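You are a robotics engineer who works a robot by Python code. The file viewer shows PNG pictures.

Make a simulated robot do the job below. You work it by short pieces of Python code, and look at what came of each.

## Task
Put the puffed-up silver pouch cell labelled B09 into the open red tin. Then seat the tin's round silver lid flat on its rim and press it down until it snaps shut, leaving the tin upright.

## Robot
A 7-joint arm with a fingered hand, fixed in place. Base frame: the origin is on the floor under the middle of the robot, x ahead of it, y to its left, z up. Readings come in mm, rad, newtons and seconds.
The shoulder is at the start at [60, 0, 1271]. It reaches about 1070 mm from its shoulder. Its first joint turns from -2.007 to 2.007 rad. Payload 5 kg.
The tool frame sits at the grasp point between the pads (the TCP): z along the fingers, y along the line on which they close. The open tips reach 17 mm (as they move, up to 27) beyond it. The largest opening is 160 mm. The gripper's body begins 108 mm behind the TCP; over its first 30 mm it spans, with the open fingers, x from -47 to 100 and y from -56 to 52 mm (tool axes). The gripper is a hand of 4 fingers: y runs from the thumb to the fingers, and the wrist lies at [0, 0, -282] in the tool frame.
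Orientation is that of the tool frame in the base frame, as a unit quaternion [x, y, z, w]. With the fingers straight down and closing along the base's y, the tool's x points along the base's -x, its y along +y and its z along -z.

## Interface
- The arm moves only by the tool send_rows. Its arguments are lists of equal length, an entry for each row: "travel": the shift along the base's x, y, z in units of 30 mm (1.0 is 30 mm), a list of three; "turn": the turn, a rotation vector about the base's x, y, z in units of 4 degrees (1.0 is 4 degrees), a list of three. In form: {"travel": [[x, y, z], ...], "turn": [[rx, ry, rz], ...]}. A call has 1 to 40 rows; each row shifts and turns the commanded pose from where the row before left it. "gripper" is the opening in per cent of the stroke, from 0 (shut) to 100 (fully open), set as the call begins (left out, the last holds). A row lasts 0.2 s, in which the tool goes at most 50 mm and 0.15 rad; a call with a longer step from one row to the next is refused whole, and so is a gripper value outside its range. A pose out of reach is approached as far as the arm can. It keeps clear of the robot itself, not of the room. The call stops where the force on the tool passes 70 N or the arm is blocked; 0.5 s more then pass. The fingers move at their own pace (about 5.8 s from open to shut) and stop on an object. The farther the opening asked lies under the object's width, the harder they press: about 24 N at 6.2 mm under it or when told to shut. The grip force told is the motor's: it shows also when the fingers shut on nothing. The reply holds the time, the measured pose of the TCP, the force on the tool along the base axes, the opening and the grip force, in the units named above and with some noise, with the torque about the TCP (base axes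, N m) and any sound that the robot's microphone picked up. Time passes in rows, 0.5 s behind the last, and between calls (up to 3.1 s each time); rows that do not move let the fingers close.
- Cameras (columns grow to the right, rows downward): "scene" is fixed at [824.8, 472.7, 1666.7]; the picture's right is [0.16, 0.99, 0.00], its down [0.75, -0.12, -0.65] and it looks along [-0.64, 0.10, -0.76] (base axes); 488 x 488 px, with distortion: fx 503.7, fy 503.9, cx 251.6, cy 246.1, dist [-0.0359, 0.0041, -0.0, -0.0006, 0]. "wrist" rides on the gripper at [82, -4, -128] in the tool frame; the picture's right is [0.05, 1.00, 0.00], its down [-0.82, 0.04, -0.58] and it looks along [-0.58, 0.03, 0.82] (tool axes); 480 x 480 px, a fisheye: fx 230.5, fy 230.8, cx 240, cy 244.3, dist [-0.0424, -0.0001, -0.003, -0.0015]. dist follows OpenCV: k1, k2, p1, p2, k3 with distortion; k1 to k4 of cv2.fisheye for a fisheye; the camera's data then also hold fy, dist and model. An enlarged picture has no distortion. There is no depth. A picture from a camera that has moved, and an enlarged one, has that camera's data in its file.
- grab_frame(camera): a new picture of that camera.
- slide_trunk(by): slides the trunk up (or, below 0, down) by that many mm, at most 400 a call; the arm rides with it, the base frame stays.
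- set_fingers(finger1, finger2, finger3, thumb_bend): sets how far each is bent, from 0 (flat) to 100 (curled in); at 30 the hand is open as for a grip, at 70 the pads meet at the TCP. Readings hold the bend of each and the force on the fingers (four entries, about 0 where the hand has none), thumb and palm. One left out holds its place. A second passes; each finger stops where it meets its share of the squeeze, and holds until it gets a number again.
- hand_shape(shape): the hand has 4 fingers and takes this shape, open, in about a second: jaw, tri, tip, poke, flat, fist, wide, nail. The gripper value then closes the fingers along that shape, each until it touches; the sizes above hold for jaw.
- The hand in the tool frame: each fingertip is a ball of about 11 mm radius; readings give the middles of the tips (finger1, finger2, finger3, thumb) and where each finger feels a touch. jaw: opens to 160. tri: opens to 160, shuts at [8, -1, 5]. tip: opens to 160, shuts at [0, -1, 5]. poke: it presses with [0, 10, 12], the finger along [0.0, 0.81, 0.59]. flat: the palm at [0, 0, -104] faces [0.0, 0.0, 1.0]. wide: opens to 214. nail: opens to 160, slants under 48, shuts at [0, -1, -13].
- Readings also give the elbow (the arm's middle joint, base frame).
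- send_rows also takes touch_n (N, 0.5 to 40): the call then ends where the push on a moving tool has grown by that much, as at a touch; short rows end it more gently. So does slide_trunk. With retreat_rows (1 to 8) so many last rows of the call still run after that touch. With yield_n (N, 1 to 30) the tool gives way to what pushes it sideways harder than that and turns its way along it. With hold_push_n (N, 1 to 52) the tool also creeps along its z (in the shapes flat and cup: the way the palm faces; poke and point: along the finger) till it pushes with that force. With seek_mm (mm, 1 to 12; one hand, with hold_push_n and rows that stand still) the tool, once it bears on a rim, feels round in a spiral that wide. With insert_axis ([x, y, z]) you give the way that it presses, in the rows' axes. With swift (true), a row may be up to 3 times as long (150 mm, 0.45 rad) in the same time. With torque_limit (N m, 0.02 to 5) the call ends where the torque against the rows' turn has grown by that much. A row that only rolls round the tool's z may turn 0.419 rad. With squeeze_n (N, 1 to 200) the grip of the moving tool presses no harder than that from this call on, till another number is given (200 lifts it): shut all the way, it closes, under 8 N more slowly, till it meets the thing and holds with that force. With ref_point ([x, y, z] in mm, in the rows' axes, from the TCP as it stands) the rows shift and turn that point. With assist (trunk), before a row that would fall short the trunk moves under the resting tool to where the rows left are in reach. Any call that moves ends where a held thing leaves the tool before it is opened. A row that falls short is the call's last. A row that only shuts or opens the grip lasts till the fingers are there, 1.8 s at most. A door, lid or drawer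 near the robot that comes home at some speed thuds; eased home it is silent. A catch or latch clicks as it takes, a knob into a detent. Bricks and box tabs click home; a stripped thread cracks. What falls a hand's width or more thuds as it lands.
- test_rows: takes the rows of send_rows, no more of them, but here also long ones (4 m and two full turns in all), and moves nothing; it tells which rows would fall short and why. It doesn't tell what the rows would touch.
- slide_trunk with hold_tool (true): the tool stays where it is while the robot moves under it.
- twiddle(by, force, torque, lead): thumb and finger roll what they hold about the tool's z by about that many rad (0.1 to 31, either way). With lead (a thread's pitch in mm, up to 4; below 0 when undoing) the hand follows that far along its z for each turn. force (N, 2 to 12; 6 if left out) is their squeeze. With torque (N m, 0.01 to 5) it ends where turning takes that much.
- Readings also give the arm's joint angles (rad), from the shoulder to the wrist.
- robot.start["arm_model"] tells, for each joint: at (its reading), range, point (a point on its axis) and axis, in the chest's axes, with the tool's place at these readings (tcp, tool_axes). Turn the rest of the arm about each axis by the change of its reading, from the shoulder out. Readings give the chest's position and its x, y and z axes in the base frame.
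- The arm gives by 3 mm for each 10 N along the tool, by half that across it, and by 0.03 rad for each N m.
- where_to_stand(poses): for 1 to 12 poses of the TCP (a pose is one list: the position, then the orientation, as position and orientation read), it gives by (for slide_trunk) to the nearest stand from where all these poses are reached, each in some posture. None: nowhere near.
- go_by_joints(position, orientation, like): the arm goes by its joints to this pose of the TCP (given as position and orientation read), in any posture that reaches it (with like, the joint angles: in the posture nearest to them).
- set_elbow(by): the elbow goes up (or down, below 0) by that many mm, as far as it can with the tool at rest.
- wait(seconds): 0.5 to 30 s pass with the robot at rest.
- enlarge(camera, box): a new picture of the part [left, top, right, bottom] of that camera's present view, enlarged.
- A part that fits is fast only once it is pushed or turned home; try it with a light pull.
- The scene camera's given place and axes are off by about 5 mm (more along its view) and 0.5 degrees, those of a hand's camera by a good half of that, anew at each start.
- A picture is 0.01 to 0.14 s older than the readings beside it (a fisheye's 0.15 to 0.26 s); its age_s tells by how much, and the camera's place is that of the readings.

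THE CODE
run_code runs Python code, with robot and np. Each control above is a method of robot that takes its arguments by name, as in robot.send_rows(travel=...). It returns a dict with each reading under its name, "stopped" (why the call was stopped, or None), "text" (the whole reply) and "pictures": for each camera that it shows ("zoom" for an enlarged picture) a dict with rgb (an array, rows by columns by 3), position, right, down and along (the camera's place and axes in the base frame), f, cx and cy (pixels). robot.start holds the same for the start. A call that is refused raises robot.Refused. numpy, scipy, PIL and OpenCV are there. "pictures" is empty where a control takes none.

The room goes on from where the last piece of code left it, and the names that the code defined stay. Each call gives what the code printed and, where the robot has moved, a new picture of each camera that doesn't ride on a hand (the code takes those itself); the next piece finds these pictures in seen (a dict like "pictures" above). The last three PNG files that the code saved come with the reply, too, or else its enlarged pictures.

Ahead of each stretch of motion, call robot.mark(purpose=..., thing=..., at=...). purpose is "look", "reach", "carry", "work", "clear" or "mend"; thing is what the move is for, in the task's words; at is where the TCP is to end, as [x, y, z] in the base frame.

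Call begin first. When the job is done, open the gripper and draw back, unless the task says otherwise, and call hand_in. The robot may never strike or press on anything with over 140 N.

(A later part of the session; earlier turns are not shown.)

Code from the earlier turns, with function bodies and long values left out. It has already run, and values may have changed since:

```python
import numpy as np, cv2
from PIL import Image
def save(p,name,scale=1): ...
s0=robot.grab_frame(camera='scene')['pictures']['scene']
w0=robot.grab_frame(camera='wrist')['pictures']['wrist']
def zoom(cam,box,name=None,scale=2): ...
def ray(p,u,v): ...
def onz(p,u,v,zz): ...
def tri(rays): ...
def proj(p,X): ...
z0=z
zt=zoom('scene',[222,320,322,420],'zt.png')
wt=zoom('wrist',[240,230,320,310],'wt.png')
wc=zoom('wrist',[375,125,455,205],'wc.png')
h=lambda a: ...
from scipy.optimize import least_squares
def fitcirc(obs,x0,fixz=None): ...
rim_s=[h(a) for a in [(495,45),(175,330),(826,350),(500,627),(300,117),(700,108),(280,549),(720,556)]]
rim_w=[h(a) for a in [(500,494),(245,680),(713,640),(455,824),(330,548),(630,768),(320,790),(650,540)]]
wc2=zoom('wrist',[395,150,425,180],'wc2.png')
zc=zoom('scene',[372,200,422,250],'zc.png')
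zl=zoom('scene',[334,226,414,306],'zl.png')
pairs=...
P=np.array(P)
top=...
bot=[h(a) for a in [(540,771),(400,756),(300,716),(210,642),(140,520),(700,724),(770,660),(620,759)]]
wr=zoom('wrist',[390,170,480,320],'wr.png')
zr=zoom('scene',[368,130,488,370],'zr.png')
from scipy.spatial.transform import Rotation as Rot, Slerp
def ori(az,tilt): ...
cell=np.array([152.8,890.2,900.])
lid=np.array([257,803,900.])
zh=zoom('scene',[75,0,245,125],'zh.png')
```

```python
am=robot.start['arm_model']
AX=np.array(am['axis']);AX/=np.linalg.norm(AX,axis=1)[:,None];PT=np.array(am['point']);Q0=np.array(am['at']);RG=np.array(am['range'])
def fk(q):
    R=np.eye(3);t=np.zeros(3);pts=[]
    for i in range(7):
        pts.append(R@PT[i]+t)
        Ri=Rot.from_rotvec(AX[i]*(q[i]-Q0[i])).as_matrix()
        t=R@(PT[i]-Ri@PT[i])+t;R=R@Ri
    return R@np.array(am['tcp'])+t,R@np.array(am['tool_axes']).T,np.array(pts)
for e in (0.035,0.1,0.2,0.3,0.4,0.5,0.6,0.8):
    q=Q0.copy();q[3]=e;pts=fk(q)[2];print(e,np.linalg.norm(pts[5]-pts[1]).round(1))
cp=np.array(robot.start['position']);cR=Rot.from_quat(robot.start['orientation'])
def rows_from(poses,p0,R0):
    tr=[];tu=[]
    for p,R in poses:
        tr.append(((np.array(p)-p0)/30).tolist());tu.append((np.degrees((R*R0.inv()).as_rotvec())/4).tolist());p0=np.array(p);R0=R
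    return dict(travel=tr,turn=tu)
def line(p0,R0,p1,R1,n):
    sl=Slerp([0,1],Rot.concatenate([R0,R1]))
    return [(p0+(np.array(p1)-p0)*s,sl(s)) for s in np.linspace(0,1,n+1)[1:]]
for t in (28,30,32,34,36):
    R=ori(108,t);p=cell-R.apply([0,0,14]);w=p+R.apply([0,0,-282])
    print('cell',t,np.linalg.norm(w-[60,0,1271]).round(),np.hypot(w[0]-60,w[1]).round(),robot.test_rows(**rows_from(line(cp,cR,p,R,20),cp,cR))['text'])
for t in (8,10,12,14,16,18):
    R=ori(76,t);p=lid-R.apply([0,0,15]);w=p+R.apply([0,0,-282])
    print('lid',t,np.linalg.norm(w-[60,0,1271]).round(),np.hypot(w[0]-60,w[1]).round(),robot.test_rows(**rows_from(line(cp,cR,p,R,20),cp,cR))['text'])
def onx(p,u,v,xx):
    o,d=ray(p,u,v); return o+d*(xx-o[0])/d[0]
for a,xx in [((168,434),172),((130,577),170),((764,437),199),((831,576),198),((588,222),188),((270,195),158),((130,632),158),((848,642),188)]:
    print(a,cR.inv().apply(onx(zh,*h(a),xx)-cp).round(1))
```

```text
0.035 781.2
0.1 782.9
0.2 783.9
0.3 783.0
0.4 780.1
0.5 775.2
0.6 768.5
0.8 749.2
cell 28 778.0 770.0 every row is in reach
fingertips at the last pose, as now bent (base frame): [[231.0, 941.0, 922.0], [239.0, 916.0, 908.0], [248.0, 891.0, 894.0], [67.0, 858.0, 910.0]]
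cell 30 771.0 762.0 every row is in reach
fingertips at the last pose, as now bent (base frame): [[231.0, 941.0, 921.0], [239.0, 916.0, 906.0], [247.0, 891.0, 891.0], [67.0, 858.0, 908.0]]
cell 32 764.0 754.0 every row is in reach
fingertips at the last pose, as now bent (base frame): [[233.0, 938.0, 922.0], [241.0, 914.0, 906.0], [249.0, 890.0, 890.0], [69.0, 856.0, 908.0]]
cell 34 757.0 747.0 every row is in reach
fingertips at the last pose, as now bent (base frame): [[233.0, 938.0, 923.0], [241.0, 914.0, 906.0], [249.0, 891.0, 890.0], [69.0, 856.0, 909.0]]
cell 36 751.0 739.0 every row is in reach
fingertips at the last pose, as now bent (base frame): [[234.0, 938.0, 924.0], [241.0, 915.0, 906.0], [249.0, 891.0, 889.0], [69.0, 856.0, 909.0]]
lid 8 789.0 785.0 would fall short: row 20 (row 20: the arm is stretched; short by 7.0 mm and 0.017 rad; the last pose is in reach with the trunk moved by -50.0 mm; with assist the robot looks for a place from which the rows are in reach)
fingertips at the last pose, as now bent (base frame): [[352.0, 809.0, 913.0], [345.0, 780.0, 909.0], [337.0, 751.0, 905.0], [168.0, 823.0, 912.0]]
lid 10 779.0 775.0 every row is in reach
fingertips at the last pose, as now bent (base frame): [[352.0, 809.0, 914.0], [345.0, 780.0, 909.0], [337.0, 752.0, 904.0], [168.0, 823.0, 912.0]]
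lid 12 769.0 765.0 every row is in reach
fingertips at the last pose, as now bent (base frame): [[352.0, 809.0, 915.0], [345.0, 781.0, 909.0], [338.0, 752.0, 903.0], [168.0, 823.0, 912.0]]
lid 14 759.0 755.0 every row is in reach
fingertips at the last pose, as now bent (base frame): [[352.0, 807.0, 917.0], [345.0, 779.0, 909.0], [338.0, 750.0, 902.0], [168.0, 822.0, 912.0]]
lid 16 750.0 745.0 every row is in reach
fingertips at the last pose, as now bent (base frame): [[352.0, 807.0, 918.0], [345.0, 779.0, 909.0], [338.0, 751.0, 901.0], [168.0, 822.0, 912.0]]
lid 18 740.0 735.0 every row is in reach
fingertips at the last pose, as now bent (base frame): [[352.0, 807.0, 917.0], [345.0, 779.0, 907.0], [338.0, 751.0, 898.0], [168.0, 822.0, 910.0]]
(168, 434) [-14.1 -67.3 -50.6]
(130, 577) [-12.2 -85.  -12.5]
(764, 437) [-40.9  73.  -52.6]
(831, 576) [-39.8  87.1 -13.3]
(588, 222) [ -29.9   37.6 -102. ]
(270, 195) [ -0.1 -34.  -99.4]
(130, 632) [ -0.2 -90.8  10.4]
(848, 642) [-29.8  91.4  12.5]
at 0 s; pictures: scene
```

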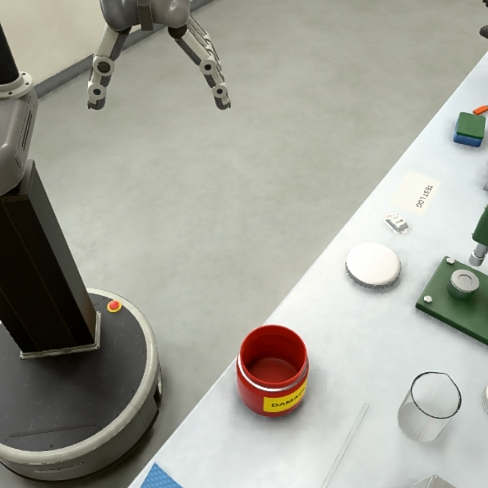

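```python
LOG=[]
def st(r,show=True):
    global cp,cR,last
    last=r;cp=np.array(r['position'],float);cR=Rot.from_quat(r['orientation']);LOG.append({k:v for k,v in r.items() if k!='pictures'})
    if show: print(r['text'])
    return r
def tips(r=None):
    r=r or last
    return np.array(r['position'])+Rot.from_quat(r['orientation']).apply(np.array(r['fingertips']))
def bez(ctrl,R0,R1,n,r0=0.0,r1=1.0):
    from math import comb
    ctrl=np.array(ctrl,float);m=len(ctrl)-1
    u=np.linspace(0,1,400);B=sum(comb(m,i)*(u**i*(1-u)**(m-i))[:,None]*ctrl[i] for i in range(m+1))
    L=np.r_[0,np.cumsum(np.linalg.norm(np.diff(B,axis=0),axis=1))];L/=L[-1]
    tt=(np.arange(n)+0.5)/n;v=np.minimum(1,np.minimum(tt,1-tt)/0.25);s=np.cumsum(v)/v.sum()
    sl=Slerp([0,1],Rot.concatenate([R0,R1]));out=[]
    for si in s:
        p=np.array([np.interp(si,L,B[:,k]) for k in range(3)])
        a=np.clip((si-r0)/(r1-r0),0,1);a=0.5*a+0.5*(3*a*a-2*a**3)
        out.append((p,sl(min(1,max(0,a)))))
    return out
def chk(rows):
    print('rows',len(rows['travel']),'max mm',max(np.linalg.norm(t)*30 for t in rows['travel']).round(1),'max rad',max(np.radians(np.linalg.norm(t)*4) for t in rows['turn']).round(3))
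Rc=ori(108,30);pg=cell-Rc.apply([0,0,14]);pre=pg+np.array([0,0,45])-Rc.apply([0,0,25])
poses=bez([cp,cp+[5,200,-40],pre+[10,-40,110],pre],cR,Rc,22,0,0.95)
rows=rows_from(poses,cp,cR);chk(rows);tx=robot.test_rows(**rows)['text'];print(tx)
assert 'every row is in reach' in tx
robot.mark(purpose='reach',thing='puffed-up silver pouch cell B09',at=pg.tolist())
st(robot.hand_shape(shape='tip'))
st(robot.send_rows(**rows_from(poses,cp,cR),gripper=42))
print(pre,Rc.as_quat(),tips())
w1=robot.grab_frame(camera='wrist')['pictures']['wrist'];save(w1,'w1.png',2)
u,v=proj(w1,cell)[0];print(u,v)
w1c=zoom('wrist',[int(u-50),int(v-50),int(u+50),int(v+50)],'w1c.png')
s1=zoom('scene',[330,90,488,248],'s1.png')
```

```text
rows 22 max mm 32.2 max rad 0.107
every row is in reach
fingertips at the last pose, as now bent (base frame): [[236.0, 928.0, 989.0], [244.0, 903.0, 974.0], [252.0, 879.0, 959.0], [72.0, 845.0, 976.0]]
t: 0.9
position: [158.2, 438.4, 1257.4]
orientation: [0.001, 1.0, 0.0, 0.0]
force: [-0.1, 0.1, 0.7]
ft_torque: [-0.01, -0.01, -0.01]
grip_width: 159.6
grip_force: 0.0
shape: tip
bend: [3.0, 30.0, 3.0, 25.0]
finger forces: [0.1, 0.0, 0.0, 0.0, 0.1, 0.0]
fingertips: [[29.6, 122.4, -13.6], [-0.6, 90.1, 6.8], [-30.1, 121.4, -13.4], [-0.1, -93.7, 3.9]]
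joint angles: [-1.269, 0.082, 0.084, 1.88, -0.405, 1.395, -0.613]
elbow: [77.1, 69.9, 1652.4]
trunk travel left (down, up): [-880.0, 110.0]
chest position: [-0.6, -0.1, 1271.4]
chest axes: [[1.0, -0.0001, 0.0], [0.0001, 1.0, -0.0002], [0.0, 0.0002, 1.0]]
t: 5.8
position: [157.6, 872.7, 979.8]
orientation: [0.567, 0.782, 0.153, -0.209]
force: [-0.1, -0.2, 0.8]
ft_torque: [0.02, 0.0, 0.03]
grip_width: 67.6
grip_force: 0.1
shape: tip
bend: [2.0, 53.0, 2.0, 53.0]
finger forces: [0.0, 0.0, 0.0, 0.1, 0.0, 0.1]
fingertips: [[30.2, 124.8, -14.8], [0.1, 44.4, 5.9], [-30.3, 124.6, -14.6], [-0.1, -47.0, 4.6]]
joint angles: [-1.388, 1.248, -0.019, 0.766, 0.201, 0.815, 0.595]
elbow: [131.2, 374.0, 1357.1]
joints allow a turn about the tool's z of: [2.618, -4.014]
trunk travel left (down, up): [-880.0, 110.0]
chest position: [0.6, -0.4, 1271.9]
chest axes: [[1.0, 0.0, 0.0], [0.0, 1.0, -0.0003], [0.0, 0.0003, 1.0]]
[158.82583139 871.65439793 978.77499075] [ 0.56775696  0.78145041  0.15213002 -0.20938901] [[ 270.3640795   929.22086835 1008.00946323]
 [ 198.87681039  889.36835556  974.84310106]
 [ 286.46225969  879.47773309  977.56608809]
 [ 112.24125385  860.22554327  975.65970085]]
236.13721820746574 212.79469204362914
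at 6 s; pictures: scene, w1.png, w1c.png, s1.png
```

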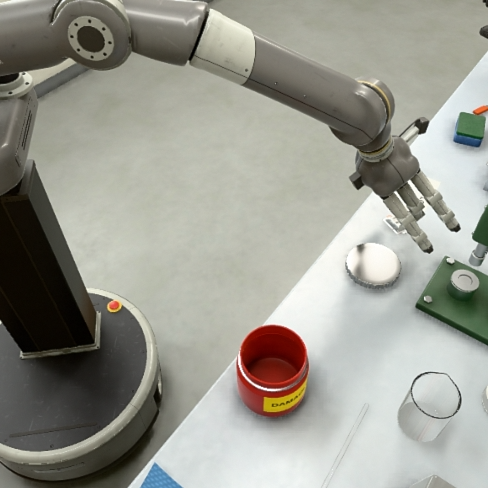

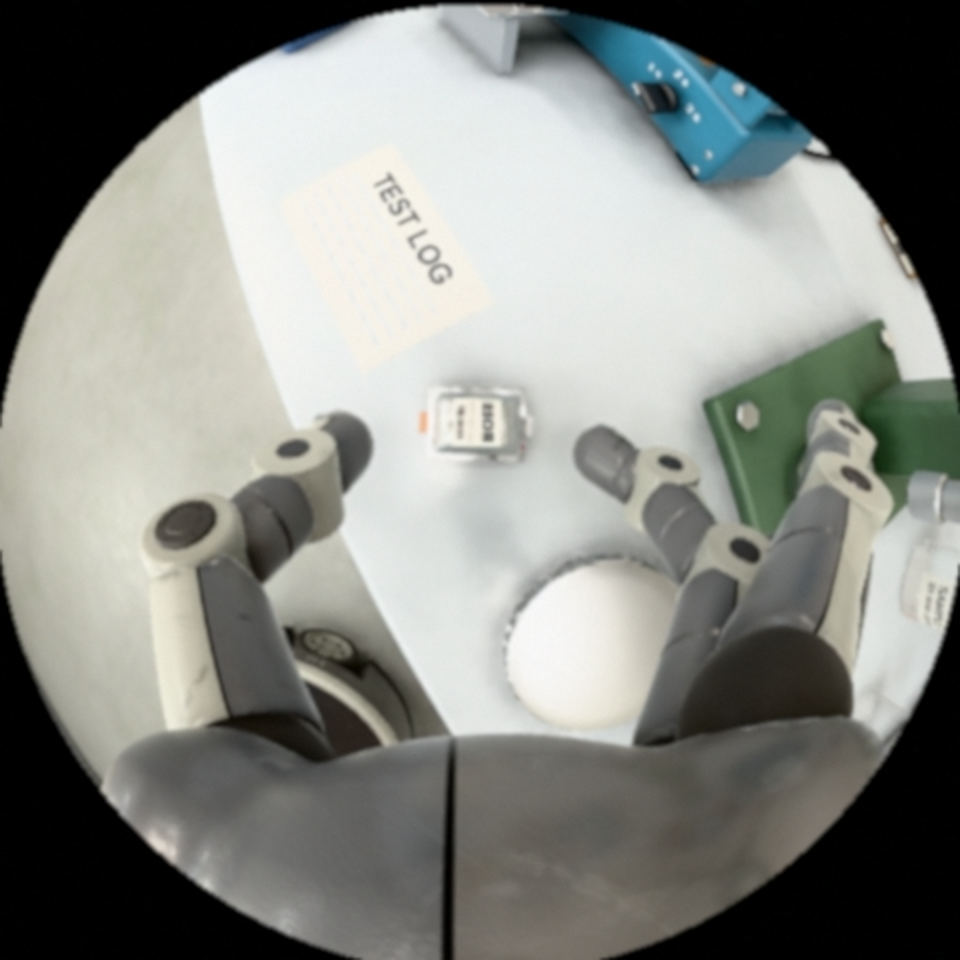

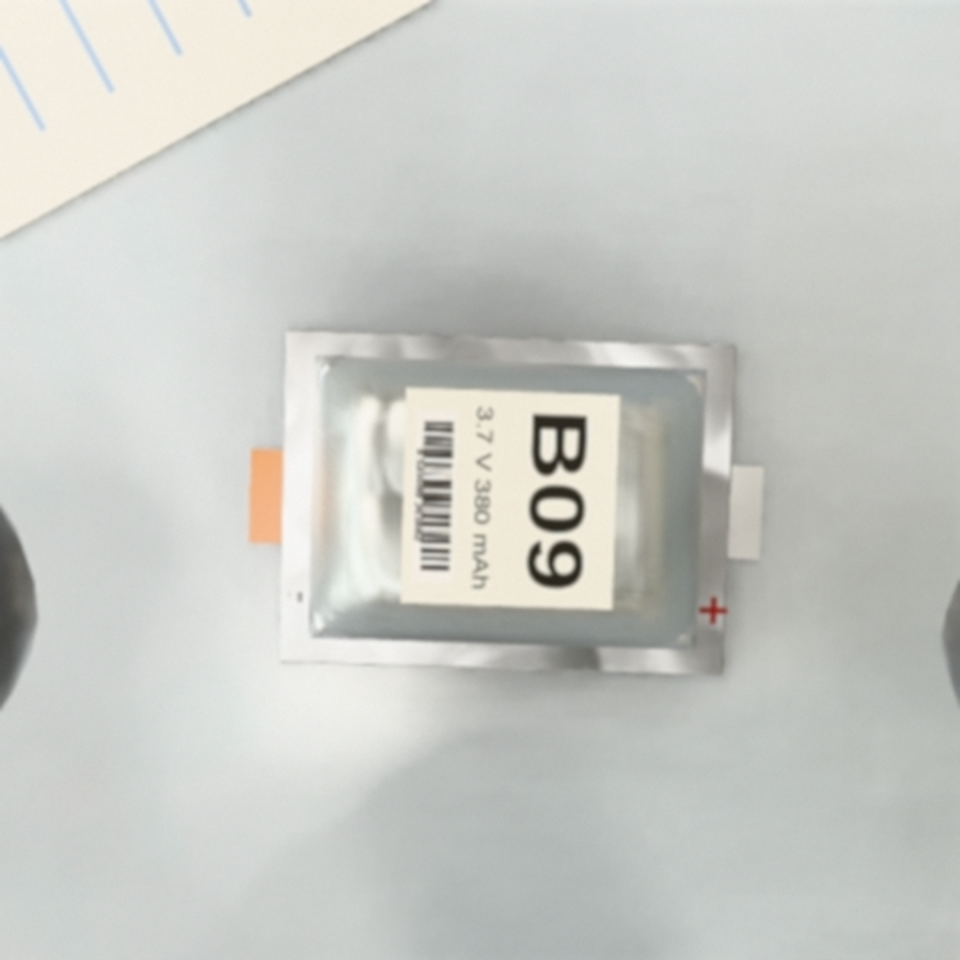

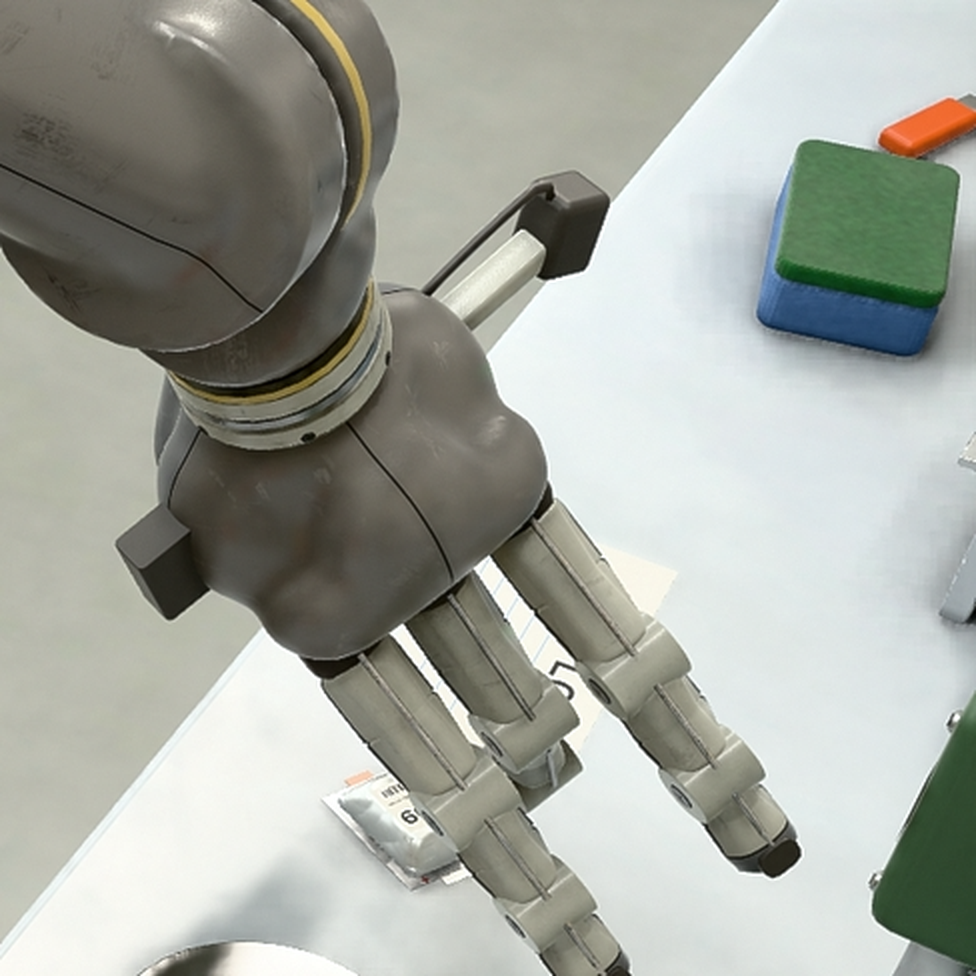

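```python
trip=[((208,382),(245,475),(280,662)),((493,673),(175,767),(723,674)),((756,558),(404,710),(736,344)),((470,272),(491,408),(286,330)),((538,638),(225,749),(713,610)),((523,291),(480,523),(406,387)),((281,324),(336,429),(249,542)),((358,291),(408,410),(251,448)),((615,404),(434,646),(587,415))]
P=[]
for a,b,c in trip:
    X,e=tri([ray(zc,*h(a)),ray(wc2,*h(b)),ray(w1c,*h(c))]);X2,e2=tri([ray(wc2,*h(b)),ray(w1c,*h(c))]);X3,e3=tri([ray(zc,*h(a)),ray(w1c,*h(c))]);P.append(onz(w1c,*h(c),X[2]));print(X.round(1),np.round(e,1),X2.round(1),X3.round(1))
P=np.array(P);print(P[:4].mean(0),P[1]-P[0],P[2]-P[3])
for a in [(703,400),(750,528),(880,320)]: print('press',onz(w1,*h(a),890).round(),onz(w1,*h(a),905).round())
print('bolt',tri([ray(w1,*h((748,414))),ray(zr,*h((748,529)))]))
w1l=zoom('wrist',[245,270,350,375],'w1l.png')
w1f=zoom('wrist',[130,150,350,300],'w1f.png')
print(proj(w1f,tips())*2+0.5)
T1=tips();P1=(cp.copy(),cR)
def intool(p,a,xx):
    o,d=ray(p,*h(a));o=cR.inv().apply(o-cp);d=cR.inv().apply(d);return (o+d*(xx-o[0])/d[0]).round(1)
for a,xx in [((186,524),14),((293,448),12),((670,462),10),((745,549),11),((603,455),0),((342,443),0)]: print(intool(w1,a,xx))
s1f=zoom('scene',[400,195,470,265],'s1f.png');print(proj(s1f,T1)*2+0.5)
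```

```text
[135.5 865.4 887.8] [0.5 0.5 0.9] [135.7 865.8 887. ] [136.1 865.3 888.8]
[183.5 881.6 888.9] [1.3 1.4 2.5] [184.4 883.  885.9] [184.6 881.4 891.1]
[171.3 916.9 888.4] [2.  1.  2.8] [172.4 919.9 884.2] [172.1 916.7 890.1]
[123.  901.1 887. ] [1.1 0.1 1.1] [123.3 902.3 885.8] [123.2 901.1 887.1]
[179.7 888.1 889.4] [1.4 1.3 2.4] [180.6 889.7 886.5] [180.7 887.9 891.4]
[138.9 898.6 900.1] [1.2 0.3 1.5] [139.3 900.  898.2] [139.2 898.5 900.8]
[127.6 877.  887.1] [0.6 0.2 0.8] [127.8 877.6 886.3] [127.8 877.  887.5]
[124.1 887.3 887.2] [0.7 0.1 0.8] [124.3 888.  886.3] [124.2 887.2 887.5]
[158.2 902.3 901.5] [1.7 0.6 2.2] [158.9 904.3 898.7] [158.7 902.1 902.6]
[154.71449786 892.43517993 888.01626077] [49.19842818 17.13678144  1.01917612] [49.45762532 17.03933329  1.34389265]
press [271. 956. 890.] [264. 951. 905.]
press [335. 898. 890.] [324. 897. 905.]
press [ 428. 1109.  890.] [ 411. 1095.  905.]
bolt (array([285.75694318, 948.60086746, 918.871619  ]), [np.float64(3.610601132592392), np.float64(3.6106011325923033)])
[[1309.61587978  456.25757053]
 [ 700.1328703   528.23905953]
 [1111.03125985  741.65109915]
 [ 202.01990019  509.91719907]]
[ 14.  -72.8 -51.9]
[ 12.  -56.   -9.9]
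[10.  66.6 -4.2]
[ 11.   74.5 -48.7]
[ 0.  48.7 14.6]
[  0.  -47.3  14.6]
[[ 747.54605218  396.7193075 ]
 [ 195.32601844  223.98120409]
 [ 370.37455263  685.64234509]
 [-204.170899   -170.38467607]]
at 6 s; pictures: w1l.png, w1f.png, s1f.png
```

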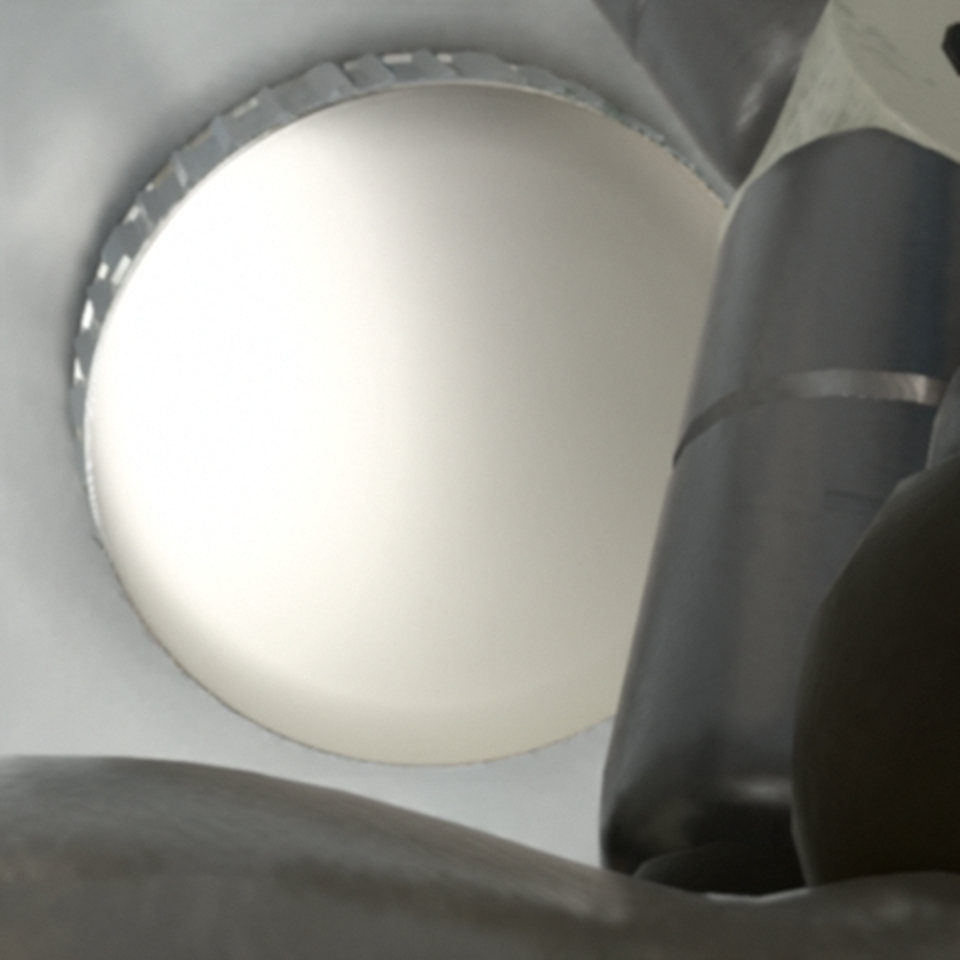

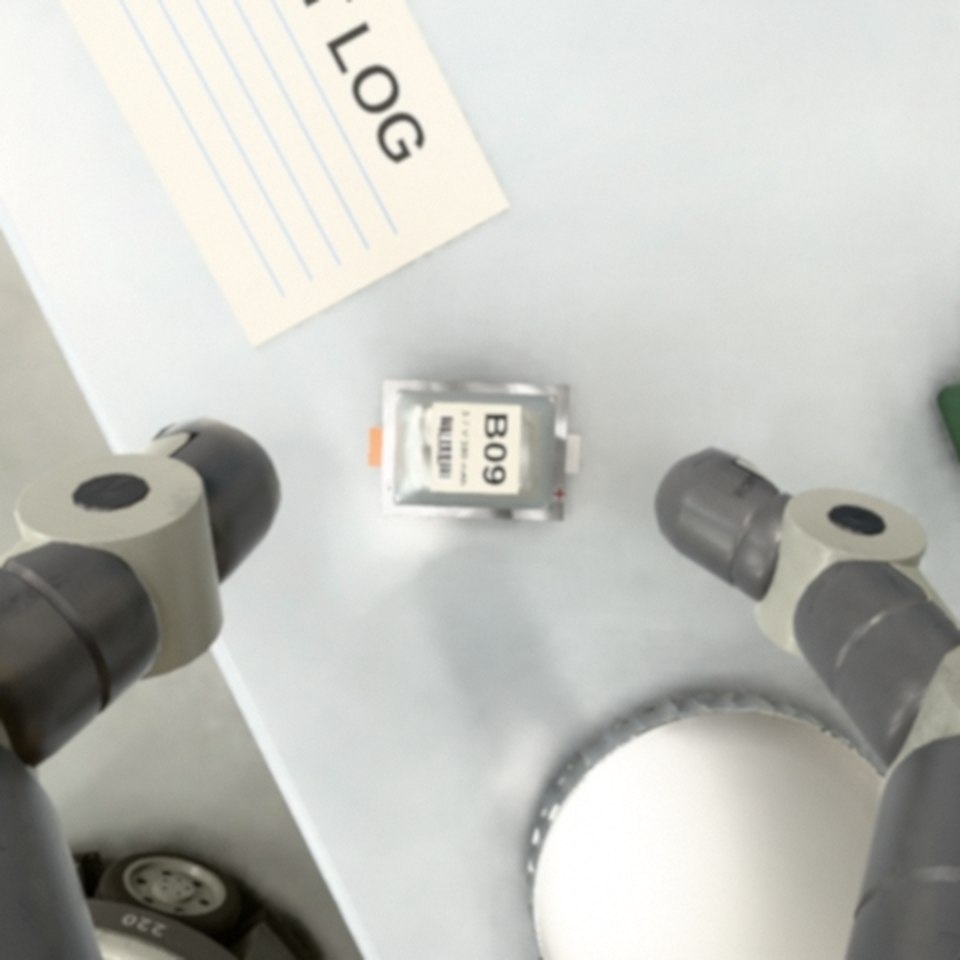

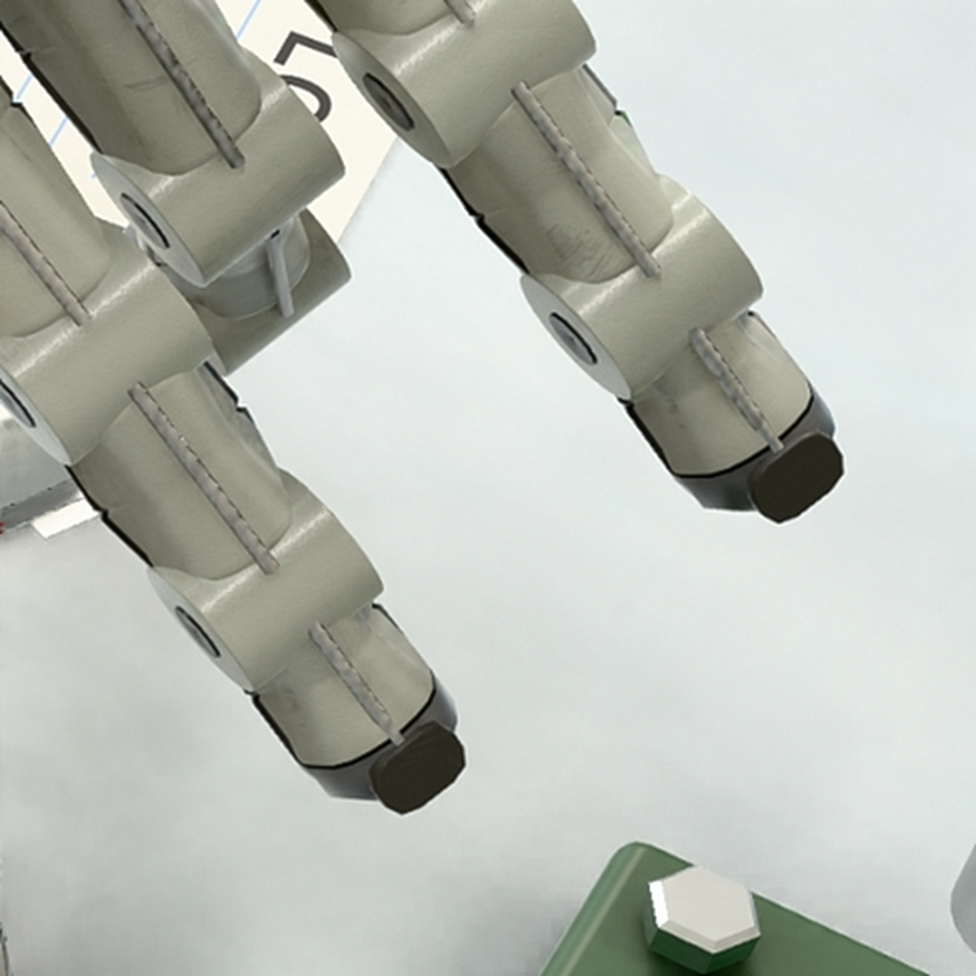

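```python
def drawball(p,X,r,name):
    im=cv2.resize(np.asarray(p['rgb']).astype(np.uint8),None,fx=2,fy=2,interpolation=cv2.INTER_LANCZOS4)
    for Xi,ri in zip(X,r):
        d=Xi-p['position'];d/=np.linalg.norm(d);a=np.cross(d,[0.3,0.2,1]);a/=np.linalg.norm(a);b=np.cross(d,a)
        th=np.linspace(0,2*np.pi,40);uv=proj(p,Xi+ri*(np.outer(np.cos(th),a)+np.outer(np.sin(th),b)))*2+0.5
        for u,v in uv: cv2.circle(im,(int(round(u)),int(round(v))),2,(0,255,0),-1)
    Image.fromarray(im).save(name)
w1a=zoom('wrist',[275,195,345,265]);drawball(w1a,T1[[1]],[11],'a.png')
w1b=zoom('wrist',[130,185,200,255]);drawball(w1b,T1[[3]],[13],'b.png')
w1p=zoom('wrist',[130,65,260,195],'c.png')
```

```text
at 6 s; pictures: a.png, b.png, c.png
```

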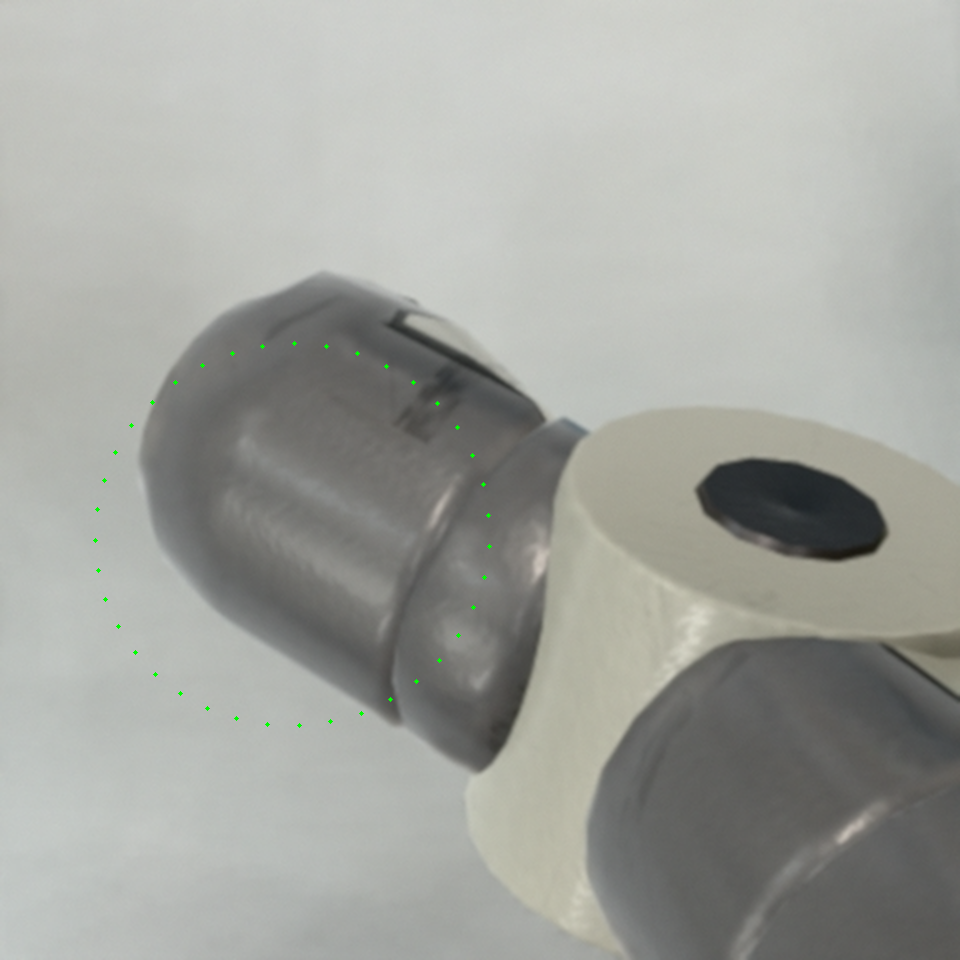

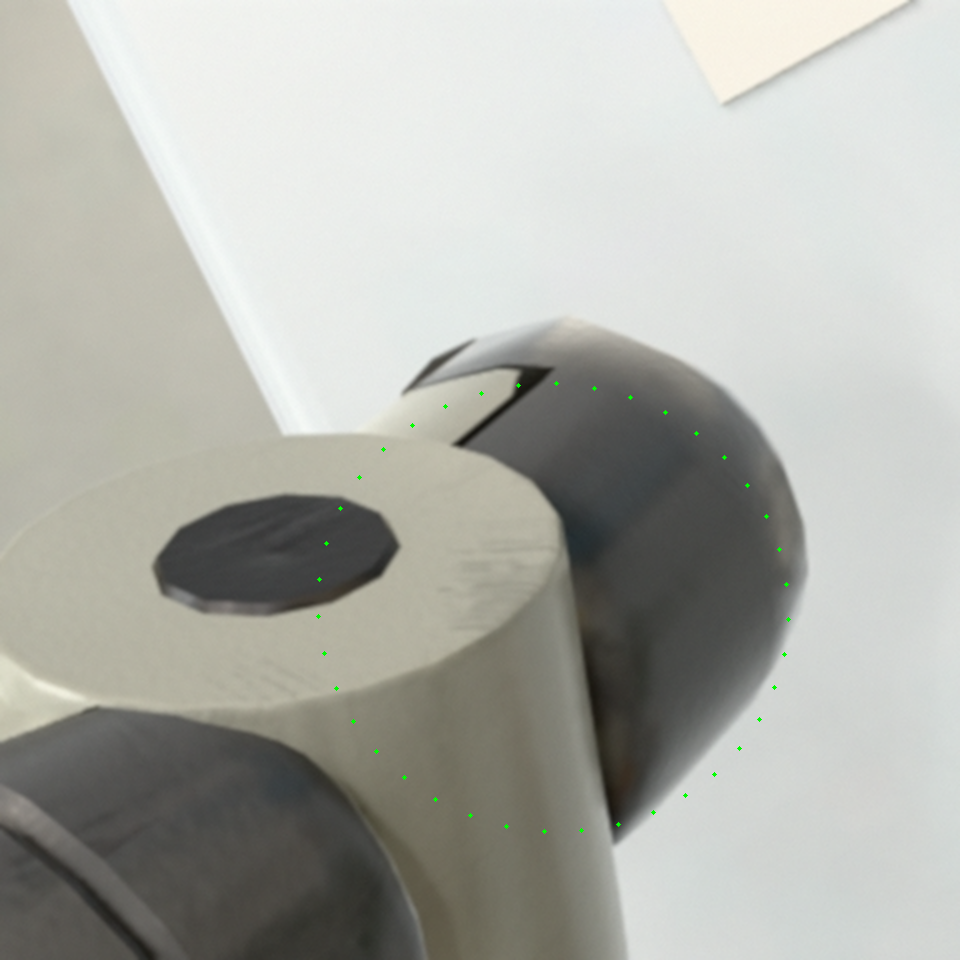

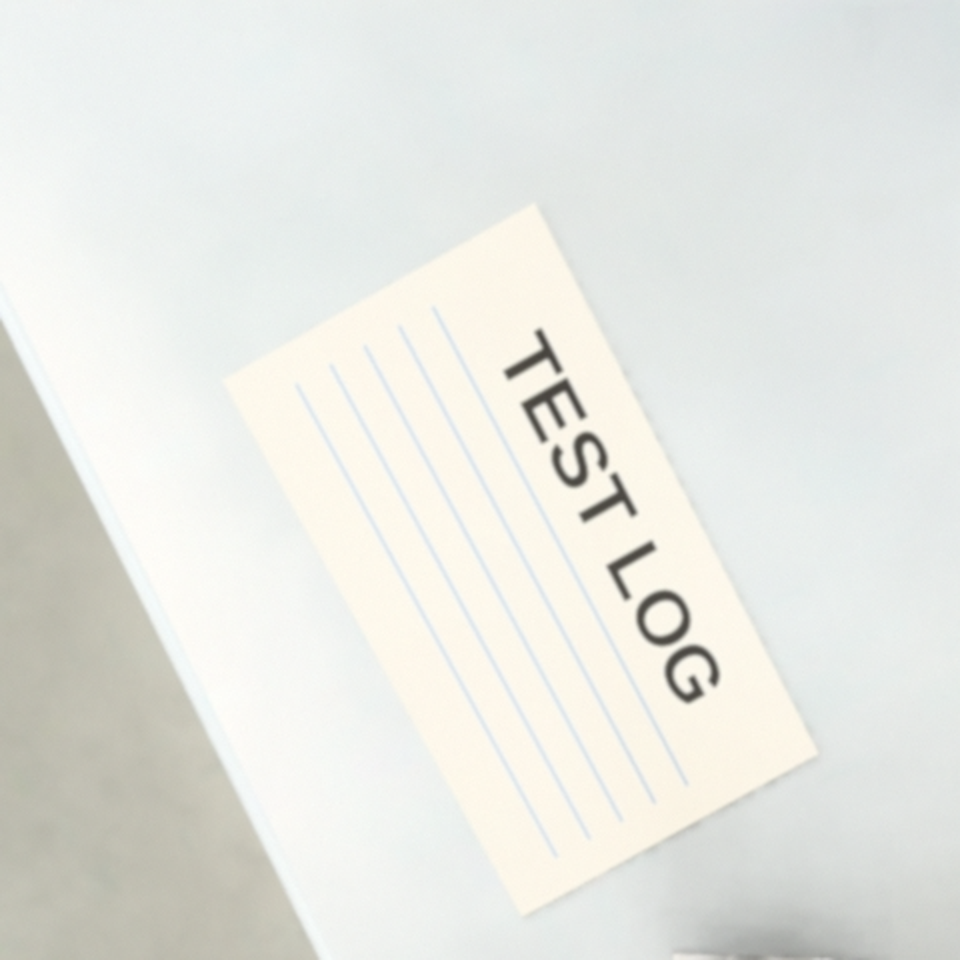

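```python
def is_scene(p): return np.linalg.norm(np.array(p['position'])-[824.8,472.7,1666.7])<1
def corr(p,c,extra=None):
    B=np.stack([p['right'],p['down'],p['along']],1)
    d=c[:6].copy()
    if extra is not None: d=d+extra
    B2=B@Rot.from_rotvec(d[3:6]).as_matrix()
    q=dict(p);q['position']=np.array(p['position'])+B@d[:3];q['right'],q['down'],q['along']=B2.T
    q['f']=p['f']*(1+c[6])
    if 'fy' in p:q['fy']=p['fy']*(1+c[6])
    return q
T0=tips(robot.start)
PICS=dict(s0=(s0,None),z0=(z0,None),zt=(zt,None),zc=(zc,None),zl=(zl,None),zr=(zr,None),zh=(zh,None),s1f=(s1f,None),
 w0=(w0,0),wt=(wt,0),wc=(wc,0),wc2=(wc2,0),w1=(w1,1),w1c=(w1c,1),w1l=(w1l,1),w1a=(w1a,1),w1b=(w1b,1),w1p=(w1p,1))
PTS=[]
for i,(a,b,c) in enumerate(trip): PTS.append(dict(name='cell%d'%i,obs=[('zc',a,.3),('wc2',b,.4),('w1c',c,.25)],dz=0.5 if i<4 else None))
for i,(a,b,c) in enumerate([((394,271),(437,760),(523,917)),((665,377),(462,826),(819,753)),((817,103),(644,704),(535,202)),((558,10),(633,616),(222,380))]):
    PTS.append(dict(name='card%d'%i,obs=[('z0',a,.4),('wc',b,1.2),('w1p',c,.4)],dz=0.4))
PTS[9]['obs']+=[('zc',(324,64),.3),('wc2',(603,166),.4)];PTS[10]['obs']+=[('wc2',(729,529),.4)]
PTS.append(dict(name='rod',obs=[('s0',(735,808),1.5),('wt',(938,540),1.5)],dz=3))
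PTS.append(dict(name='blue',obs=[('s0',(311,926),1.),('w0',(415,563),2.5)],dz=1))
PTS.append(dict(name='bolt',obs=[('s1f',(703,905),.4),('w1',(748,414),1.5)],dz=None))
KNOWN=[('w1a',(330,465),T1[1],1.),('w1b',(575,545),T1[3],1.),('s1f',(752,430),T1[0],1.),('s1f',(376,718),T1[2],1.),('zh',(130,632),T0[3],1.),('zh',(848,642),T0[2],1.)]
ltop=[(440,81),(85,420),(430,766),(200,183),(115,300),(300,119),(600,110),(700,175),(150,630),(280,736),(570,736)]
lbot=[(420,52),(335,62),(220,117),(105,243),(76,350),(520,66)]
un=lambda L:[(2*u+.5,2*v+.5) for u,v in L]
CIRC=[dict(name='lidtop',x0=[257,803,903,52],obs=[('zl',un(top),.4),('w1l',ltop,.4)],dz=None),
      dict(name='lidbot',x0=[257,803,889,53.5],obs=[('zl',un(bot),.5),('w1l',lbot,.6)],dz=0),
      dict(name='rim',x0=[472,559,1001,49],obs=[('zt',un(rim_s),.7),('wt',un(rim_w),.7)],dz=None)]
def BA(NP,table=None,fs=0.002):
    x0=np.r_[np.zeros(14+6*NP),890]
    for P in PTS: x0=np.r_[x0,tri([ray(PICS[n][0],*h(a)) for n,a,s in P['obs']])[0]]
    for C in CIRC: x0=np.r_[x0,C['x0']]
    def cams(x): return {n:(corr(p,x[:7]) if k is None else corr(p,x[7:14],x[14+6*k:20+6*k])) for n,(p,k) in PICS.items()}
    def rr(p,a,X,s):
        o,d=ray(p,*h(a));return np.cross(X-o,d)/s
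    def res(x):
        C_=cams(x);r=[x[:7]/[4,4,7,.007,.007,.007,fs],x[7:14]/[2.5,2.5,4,.005,.005,.005,fs],x[14:14+6*NP]/np.tile([.4,.4,.4,.0015,.0015,.0015],NP)]
        i=14+6*NP;tz=x[i];i+=1
        if table: r.append([(tz-table)/0.5])
        for P in PTS:
            X=x[i:i+3];i+=3
            for n,a,s in P['obs']: r.append(rr(C_[n],a,X,s))
            if P['dz'] is not None:r.append([(X[2]-tz-P['dz'])/0.6])
        for n,a,X,s in KNOWN: r.append(rr(C_[n],a,X,s))
        for C in CIRC:
            X=x[i:i+4];i+=4
            for n,L,s in C['obs']:
                r.append([(np.linalg.norm(onz(C_[n],*h(a),X[2])[:2]-X[:2])-X[3])/s for a in L])
            if C['dz'] is not None:r.append([(X[2]-tz-C['dz'])/0.8])
        return np.concatenate(r)
    s=least_squares(res,x0,x_scale='jac',loss='soft_l1',f_scale=2);x=s.x
    sd=np.sqrt(np.diag(np.linalg.inv(s.jac.T@s.jac)))
    print('cost',2*s.cost,len(s.fun),'scene',x[:7].round(4),'wrist',x[7:14].round(4));i=14+6*NP;print(x[14:i].reshape(-1,6).round(4));print('table',x[i],sd[i]);out={'table':x[i]};i+=1
    for P in PTS: out[P['name']]=x[i:i+3];i+=3
    for C in CIRC: out[C['name']]=x[i:i+4];print(C['name'],x[i:i+4].round(1),sd[i:i+4].round(1));i+=4
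    return x,out,cams(x)
np.set_printoptions(suppress=True,linewidth=160)
X,OUT,CAM=BA(2)
for k,v in OUT.items(): print(k,np.round(v,1))
print(np.mean([OUT['cell%d'%i] for i in range(4)],0))
```

```text
cost 51.27471527883004 250 scene [-2.6217  1.5754 -4.1939  0.007   0.0011  0.0018 -0.0009] wrist [-2.1319  3.2704  2.2018 -0.0049  0.0075  0.0024 -0.0006]
[[ 0.2633 -0.07   -0.0743  0.0005  0.0017 -0.0002]
 [-0.324   0.142   0.0959 -0.0009 -0.001   0.0004]]
table 899.8112219686965 1.137897543168752
lidtop [260.7 798.9 914.9  51.8] [0.6 0.5 1.  0.1]
lidbot [260.8 798.8 900.2  52.6] [0.6 0.6 1.2 0.3]
rim [ 472.7  558.5 1008.6   49. ] [0.9 0.8 1.2 0.2]
table 899.8
cell0 [138.4 861.7 900.2]
cell1 [184.9 877.7 900.3]
cell2 [173.2 911.8 900.4]
cell3 [126.6 895.9 900.3]
cell4 [181.2 883.9 901. ]
cell5 [141.7 893.7 912.7]
cell6 [130.7 872.8 899.7]
cell7 [127.4 882.6 900.1]
cell8 [160.3 897.5 913.5]
card0 [ 92.1 891.3 900.1]
card1 [141.9 949.2 900.1]
card2 [  45.7 1032.7  900.3]
card3 [ -4.4 974.7 900.2]
rod [528.5 704.5 902.9]
blue [565.7 366.8 900.8]
bolt [284.5 944.5 923.4]
lidtop [260.7 798.9 914.9  51.8]
lidbot [260.8 798.8 900.2  52.6]
rim [ 472.7  558.5 1008.6   49. ]
[155.74414049 886.75931676 900.28377111]
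at 6 s; pictures: none, as the robot has not moved
```

```python
cell=np.array([155.7,886.8,913.0])
Rc=ori(106,30);pg=cell-Rc.apply([0,-0.3,5.9])
for a in [(703,400),(750,528)]: print('press',onz(CAM['w1'],*h(a),900).round())
print('tips at grasp',pg+Rc.apply(np.array(last['fingertips'])))
poses=bez([cp,(cp+pg)/2+[0,4,8],pg+[0,0,3]],cR,Rc,14,0,0.8)+line(pg+[0,0,3],Rc,pg+[0,0,-3],Rc,8)
poses.append((pg+[0,0,-2],Rc))
rows=rows_from(poses,cp,cR);chk(rows);tx=robot.test_rows(**rows)['text'];print(tx)
assert 'every row is in reach' in tx
robot.mark(purpose='reach',thing='puffed-up silver pouch cell B09',at=pg.tolist())
st(robot.send_rows(**rows,gripper=35,touch_n=2.5,retreat_rows=1))
print(pg,tips())
w2=robot.grab_frame(camera='wrist')['pictures']['wrist'];save(w2,'w2.png',2)
w2c=zoom('wrist',[165,160,315,310],'w2c.png')
```

```text
press [267. 947. 900.]
press [328. 892. 900.]
tips at grasp [[271.59767443 936.47398152 946.02672586]
 [198.64452691 899.20423751 913.05      ]
 [285.81974998 886.15011879 915.60352078]
 [111.01211398 873.21966768 914.07583302]]
rows 23 max mm 5.7 max rad 0.005
every row is in reach
fingertips at the last pose, as now bent (base frame): [[274.0, 936.0, 943.0], [200.0, 898.0, 910.0], [288.0, 886.0, 913.0], [113.0, 872.0, 912.0]]
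t: 10.9
position: [159.2, 884.1, 919.3]
orientation: [0.579, 0.773, 0.155, -0.207]
force: [0.1, 0.0, 0.0]
ft_torque: [0.0, -0.01, -0.01]
grip_width: 55.5
grip_force: 0.0
shape: tip
bend: [2.0, 56.0, 2.0, 56.0]
finger forces: [0.1, 0.0, 0.0, 0.0, 0.1, 0.0]
fingertips: [[30.2, 124.8, -14.8], [1.0, 37.7, 6.2], [-30.3, 124.6, -14.6], [0.0, -40.8, 3.9]]
joint angles: [-1.398, 1.405, -0.035, 0.607, 0.201, 0.801, 0.649]
elbow: [128.1, 380.4, 1295.4]
joints allow a turn about the tool's z of: [2.618, -4.014]
a touch in row 19; it went on from row 23
trunk travel left (down, up): [-880.0, 110.0]
chest position: [0.6, -0.4, 1271.9]
chest axes: [[1.0, 0.0, 0.0], [0.0, 1.0, -0.0003], [0.0, 0.0003, 1.0]]
[156.80150871 884.0469692  918.10954988] [[273.68915814 937.20262213 947.20097115]
 [194.263481   898.5058981  914.42635658]
 [288.2039302  886.95105538 916.79650716]
 [119.49818815 874.496622   915.92490487]]
at 11 s; pictures: scene, w2.png, w2c.png
```

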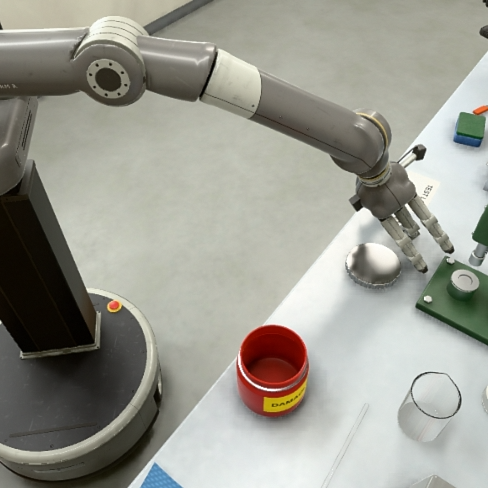

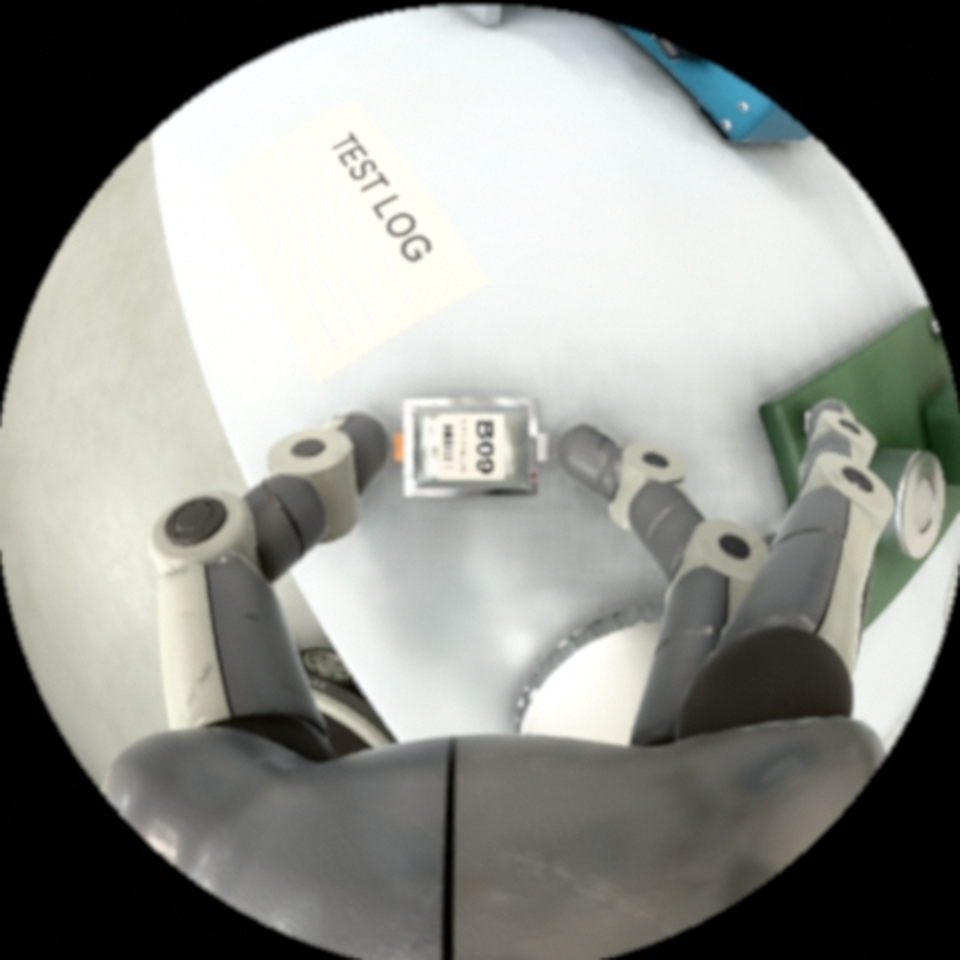

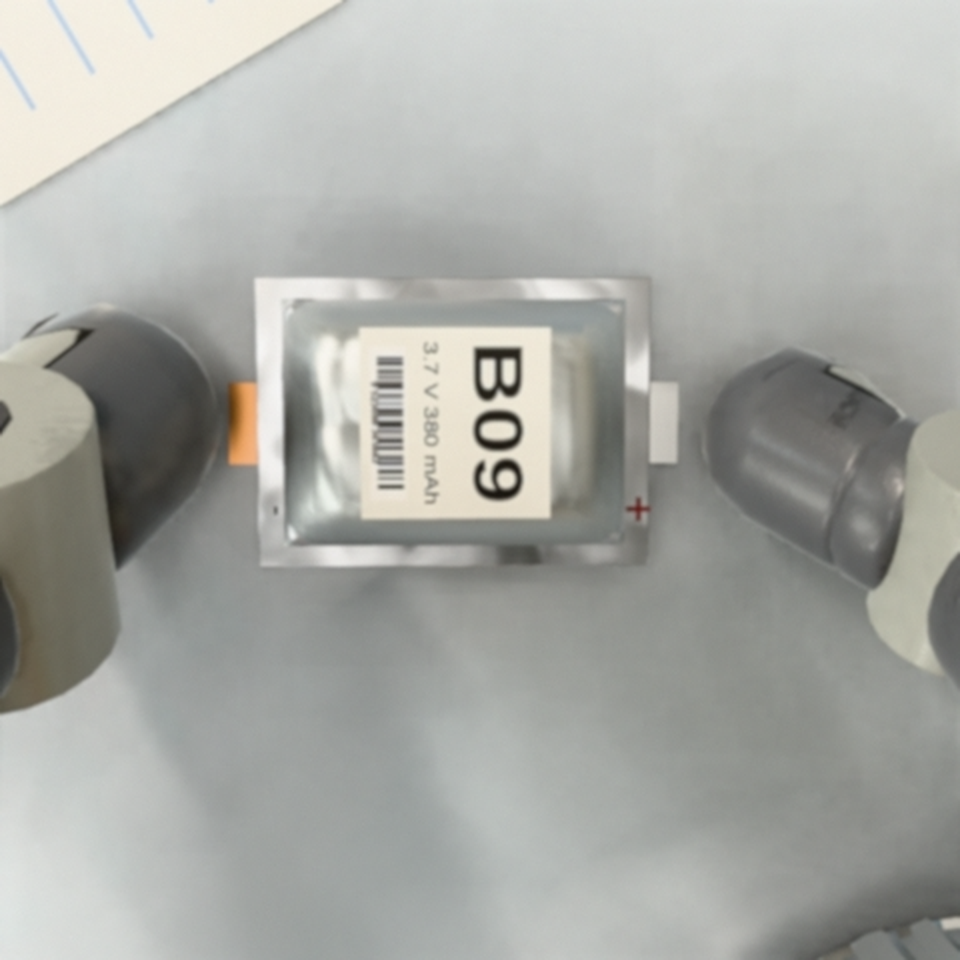

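```python
PICS['w2c']=(w2c,2)
for i,a in [(0,(260,567)),(1,(648,566)),(2,(652,278)),(3,(254,277)),(4,(638,509)),(5,(360,327)),(6,(229,464)),(7,(229,383)),(8,(522,347))]: PTS[i]['obs'].append(('w2c',a,.25))
X,OUT,CAM=BA(3)
robot.mark(purpose='reach',thing='puffed-up silver pouch cell B09',at=pg.tolist())
st(robot.send_rows(travel=[[-0.02,-0.005,-0.012]]*2+[[0,0,0]]*8,turn=[[0,0,0]]*10,gripper=0,squeeze_n=6))
print(tips())
w3c=zoom('wrist',[165,160,315,310],'w3c.png')
```

```text
cost 55.3644461238444 283 scene [-2.3727  1.3656 -4.025   0.0069  0.0008  0.0019 -0.0008] wrist [-1.7127  2.788   2.2984 -0.0054  0.0069  0.0023 -0.0006]
[[ 0.2512 -0.0565 -0.096   0.0005  0.0018  0.0001]
 [-0.5395  0.4338  0.1127 -0.0018 -0.0016  0.0004]
 [ 0.1698 -0.278   0.0058  0.0007  0.0004 -0.0002]]
table 899.83364462672 1.1266282904509202
lidtop [260.7 798.8 914.9  51.8] [0.6 0.5 1.  0.1]
lidbot [260.8 798.7 900.2  52.6] [0.6 0.6 1.2 0.3]
rim [ 472.5  558.6 1008.5   49. ] [0.9 0.7 1.2 0.2]
t: 14.1
position: [159.0, 884.2, 923.1]
orientation: [0.578, 0.773, 0.159, -0.206]
force: [1.0, 0.0, 3.1]
mean force: [0.53, 0.29, 3.58]
ft_torque: [0.02, -0.21, 0.0]
grip_width: 30.3
grip_force: 5.0
shape: tip
bend: [19.0, 65.0, 18.0, 62.0]
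finger forces: [0.0, 1.9, 1.4, 0.0, 1.9, 0.1]
fingertips: [[29.8, 105.2, -0.2], [0.5, 20.6, 5.0], [-30.4, 105.8, -2.4], [0.2, -26.9, 3.2]]
touch: [-, [-5.7, 19.1, 16.8], [-35.6, 106.3, 5.9], [-5.2, -22.3, 13.5]]
joint angles: [-1.401, 1.396, -0.037, 0.621, 0.201, 0.789, 0.653]
elbow: [124.2, 383.1, 1297.8]
joints allow a turn about the tool's z of: [2.618, -4.014]
trunk travel left (down, up): [-880.0, 110.0]
chest position: [0.6, -0.7, 1271.9]
chest axes: [[1.0, -0.0001, 0.0], [0.0001, 1.0, 0.0], [0.0, 0.0, 1.0]]
[[252.64713518 938.33538471 939.05914142]
 [177.9735849  892.81992535 919.18720523]
 [268.35605416 887.55461559 910.70806821]
 [132.70248987 878.36220468 920.22752604]]
at 14 s; pictures: scene, w3c.png
```

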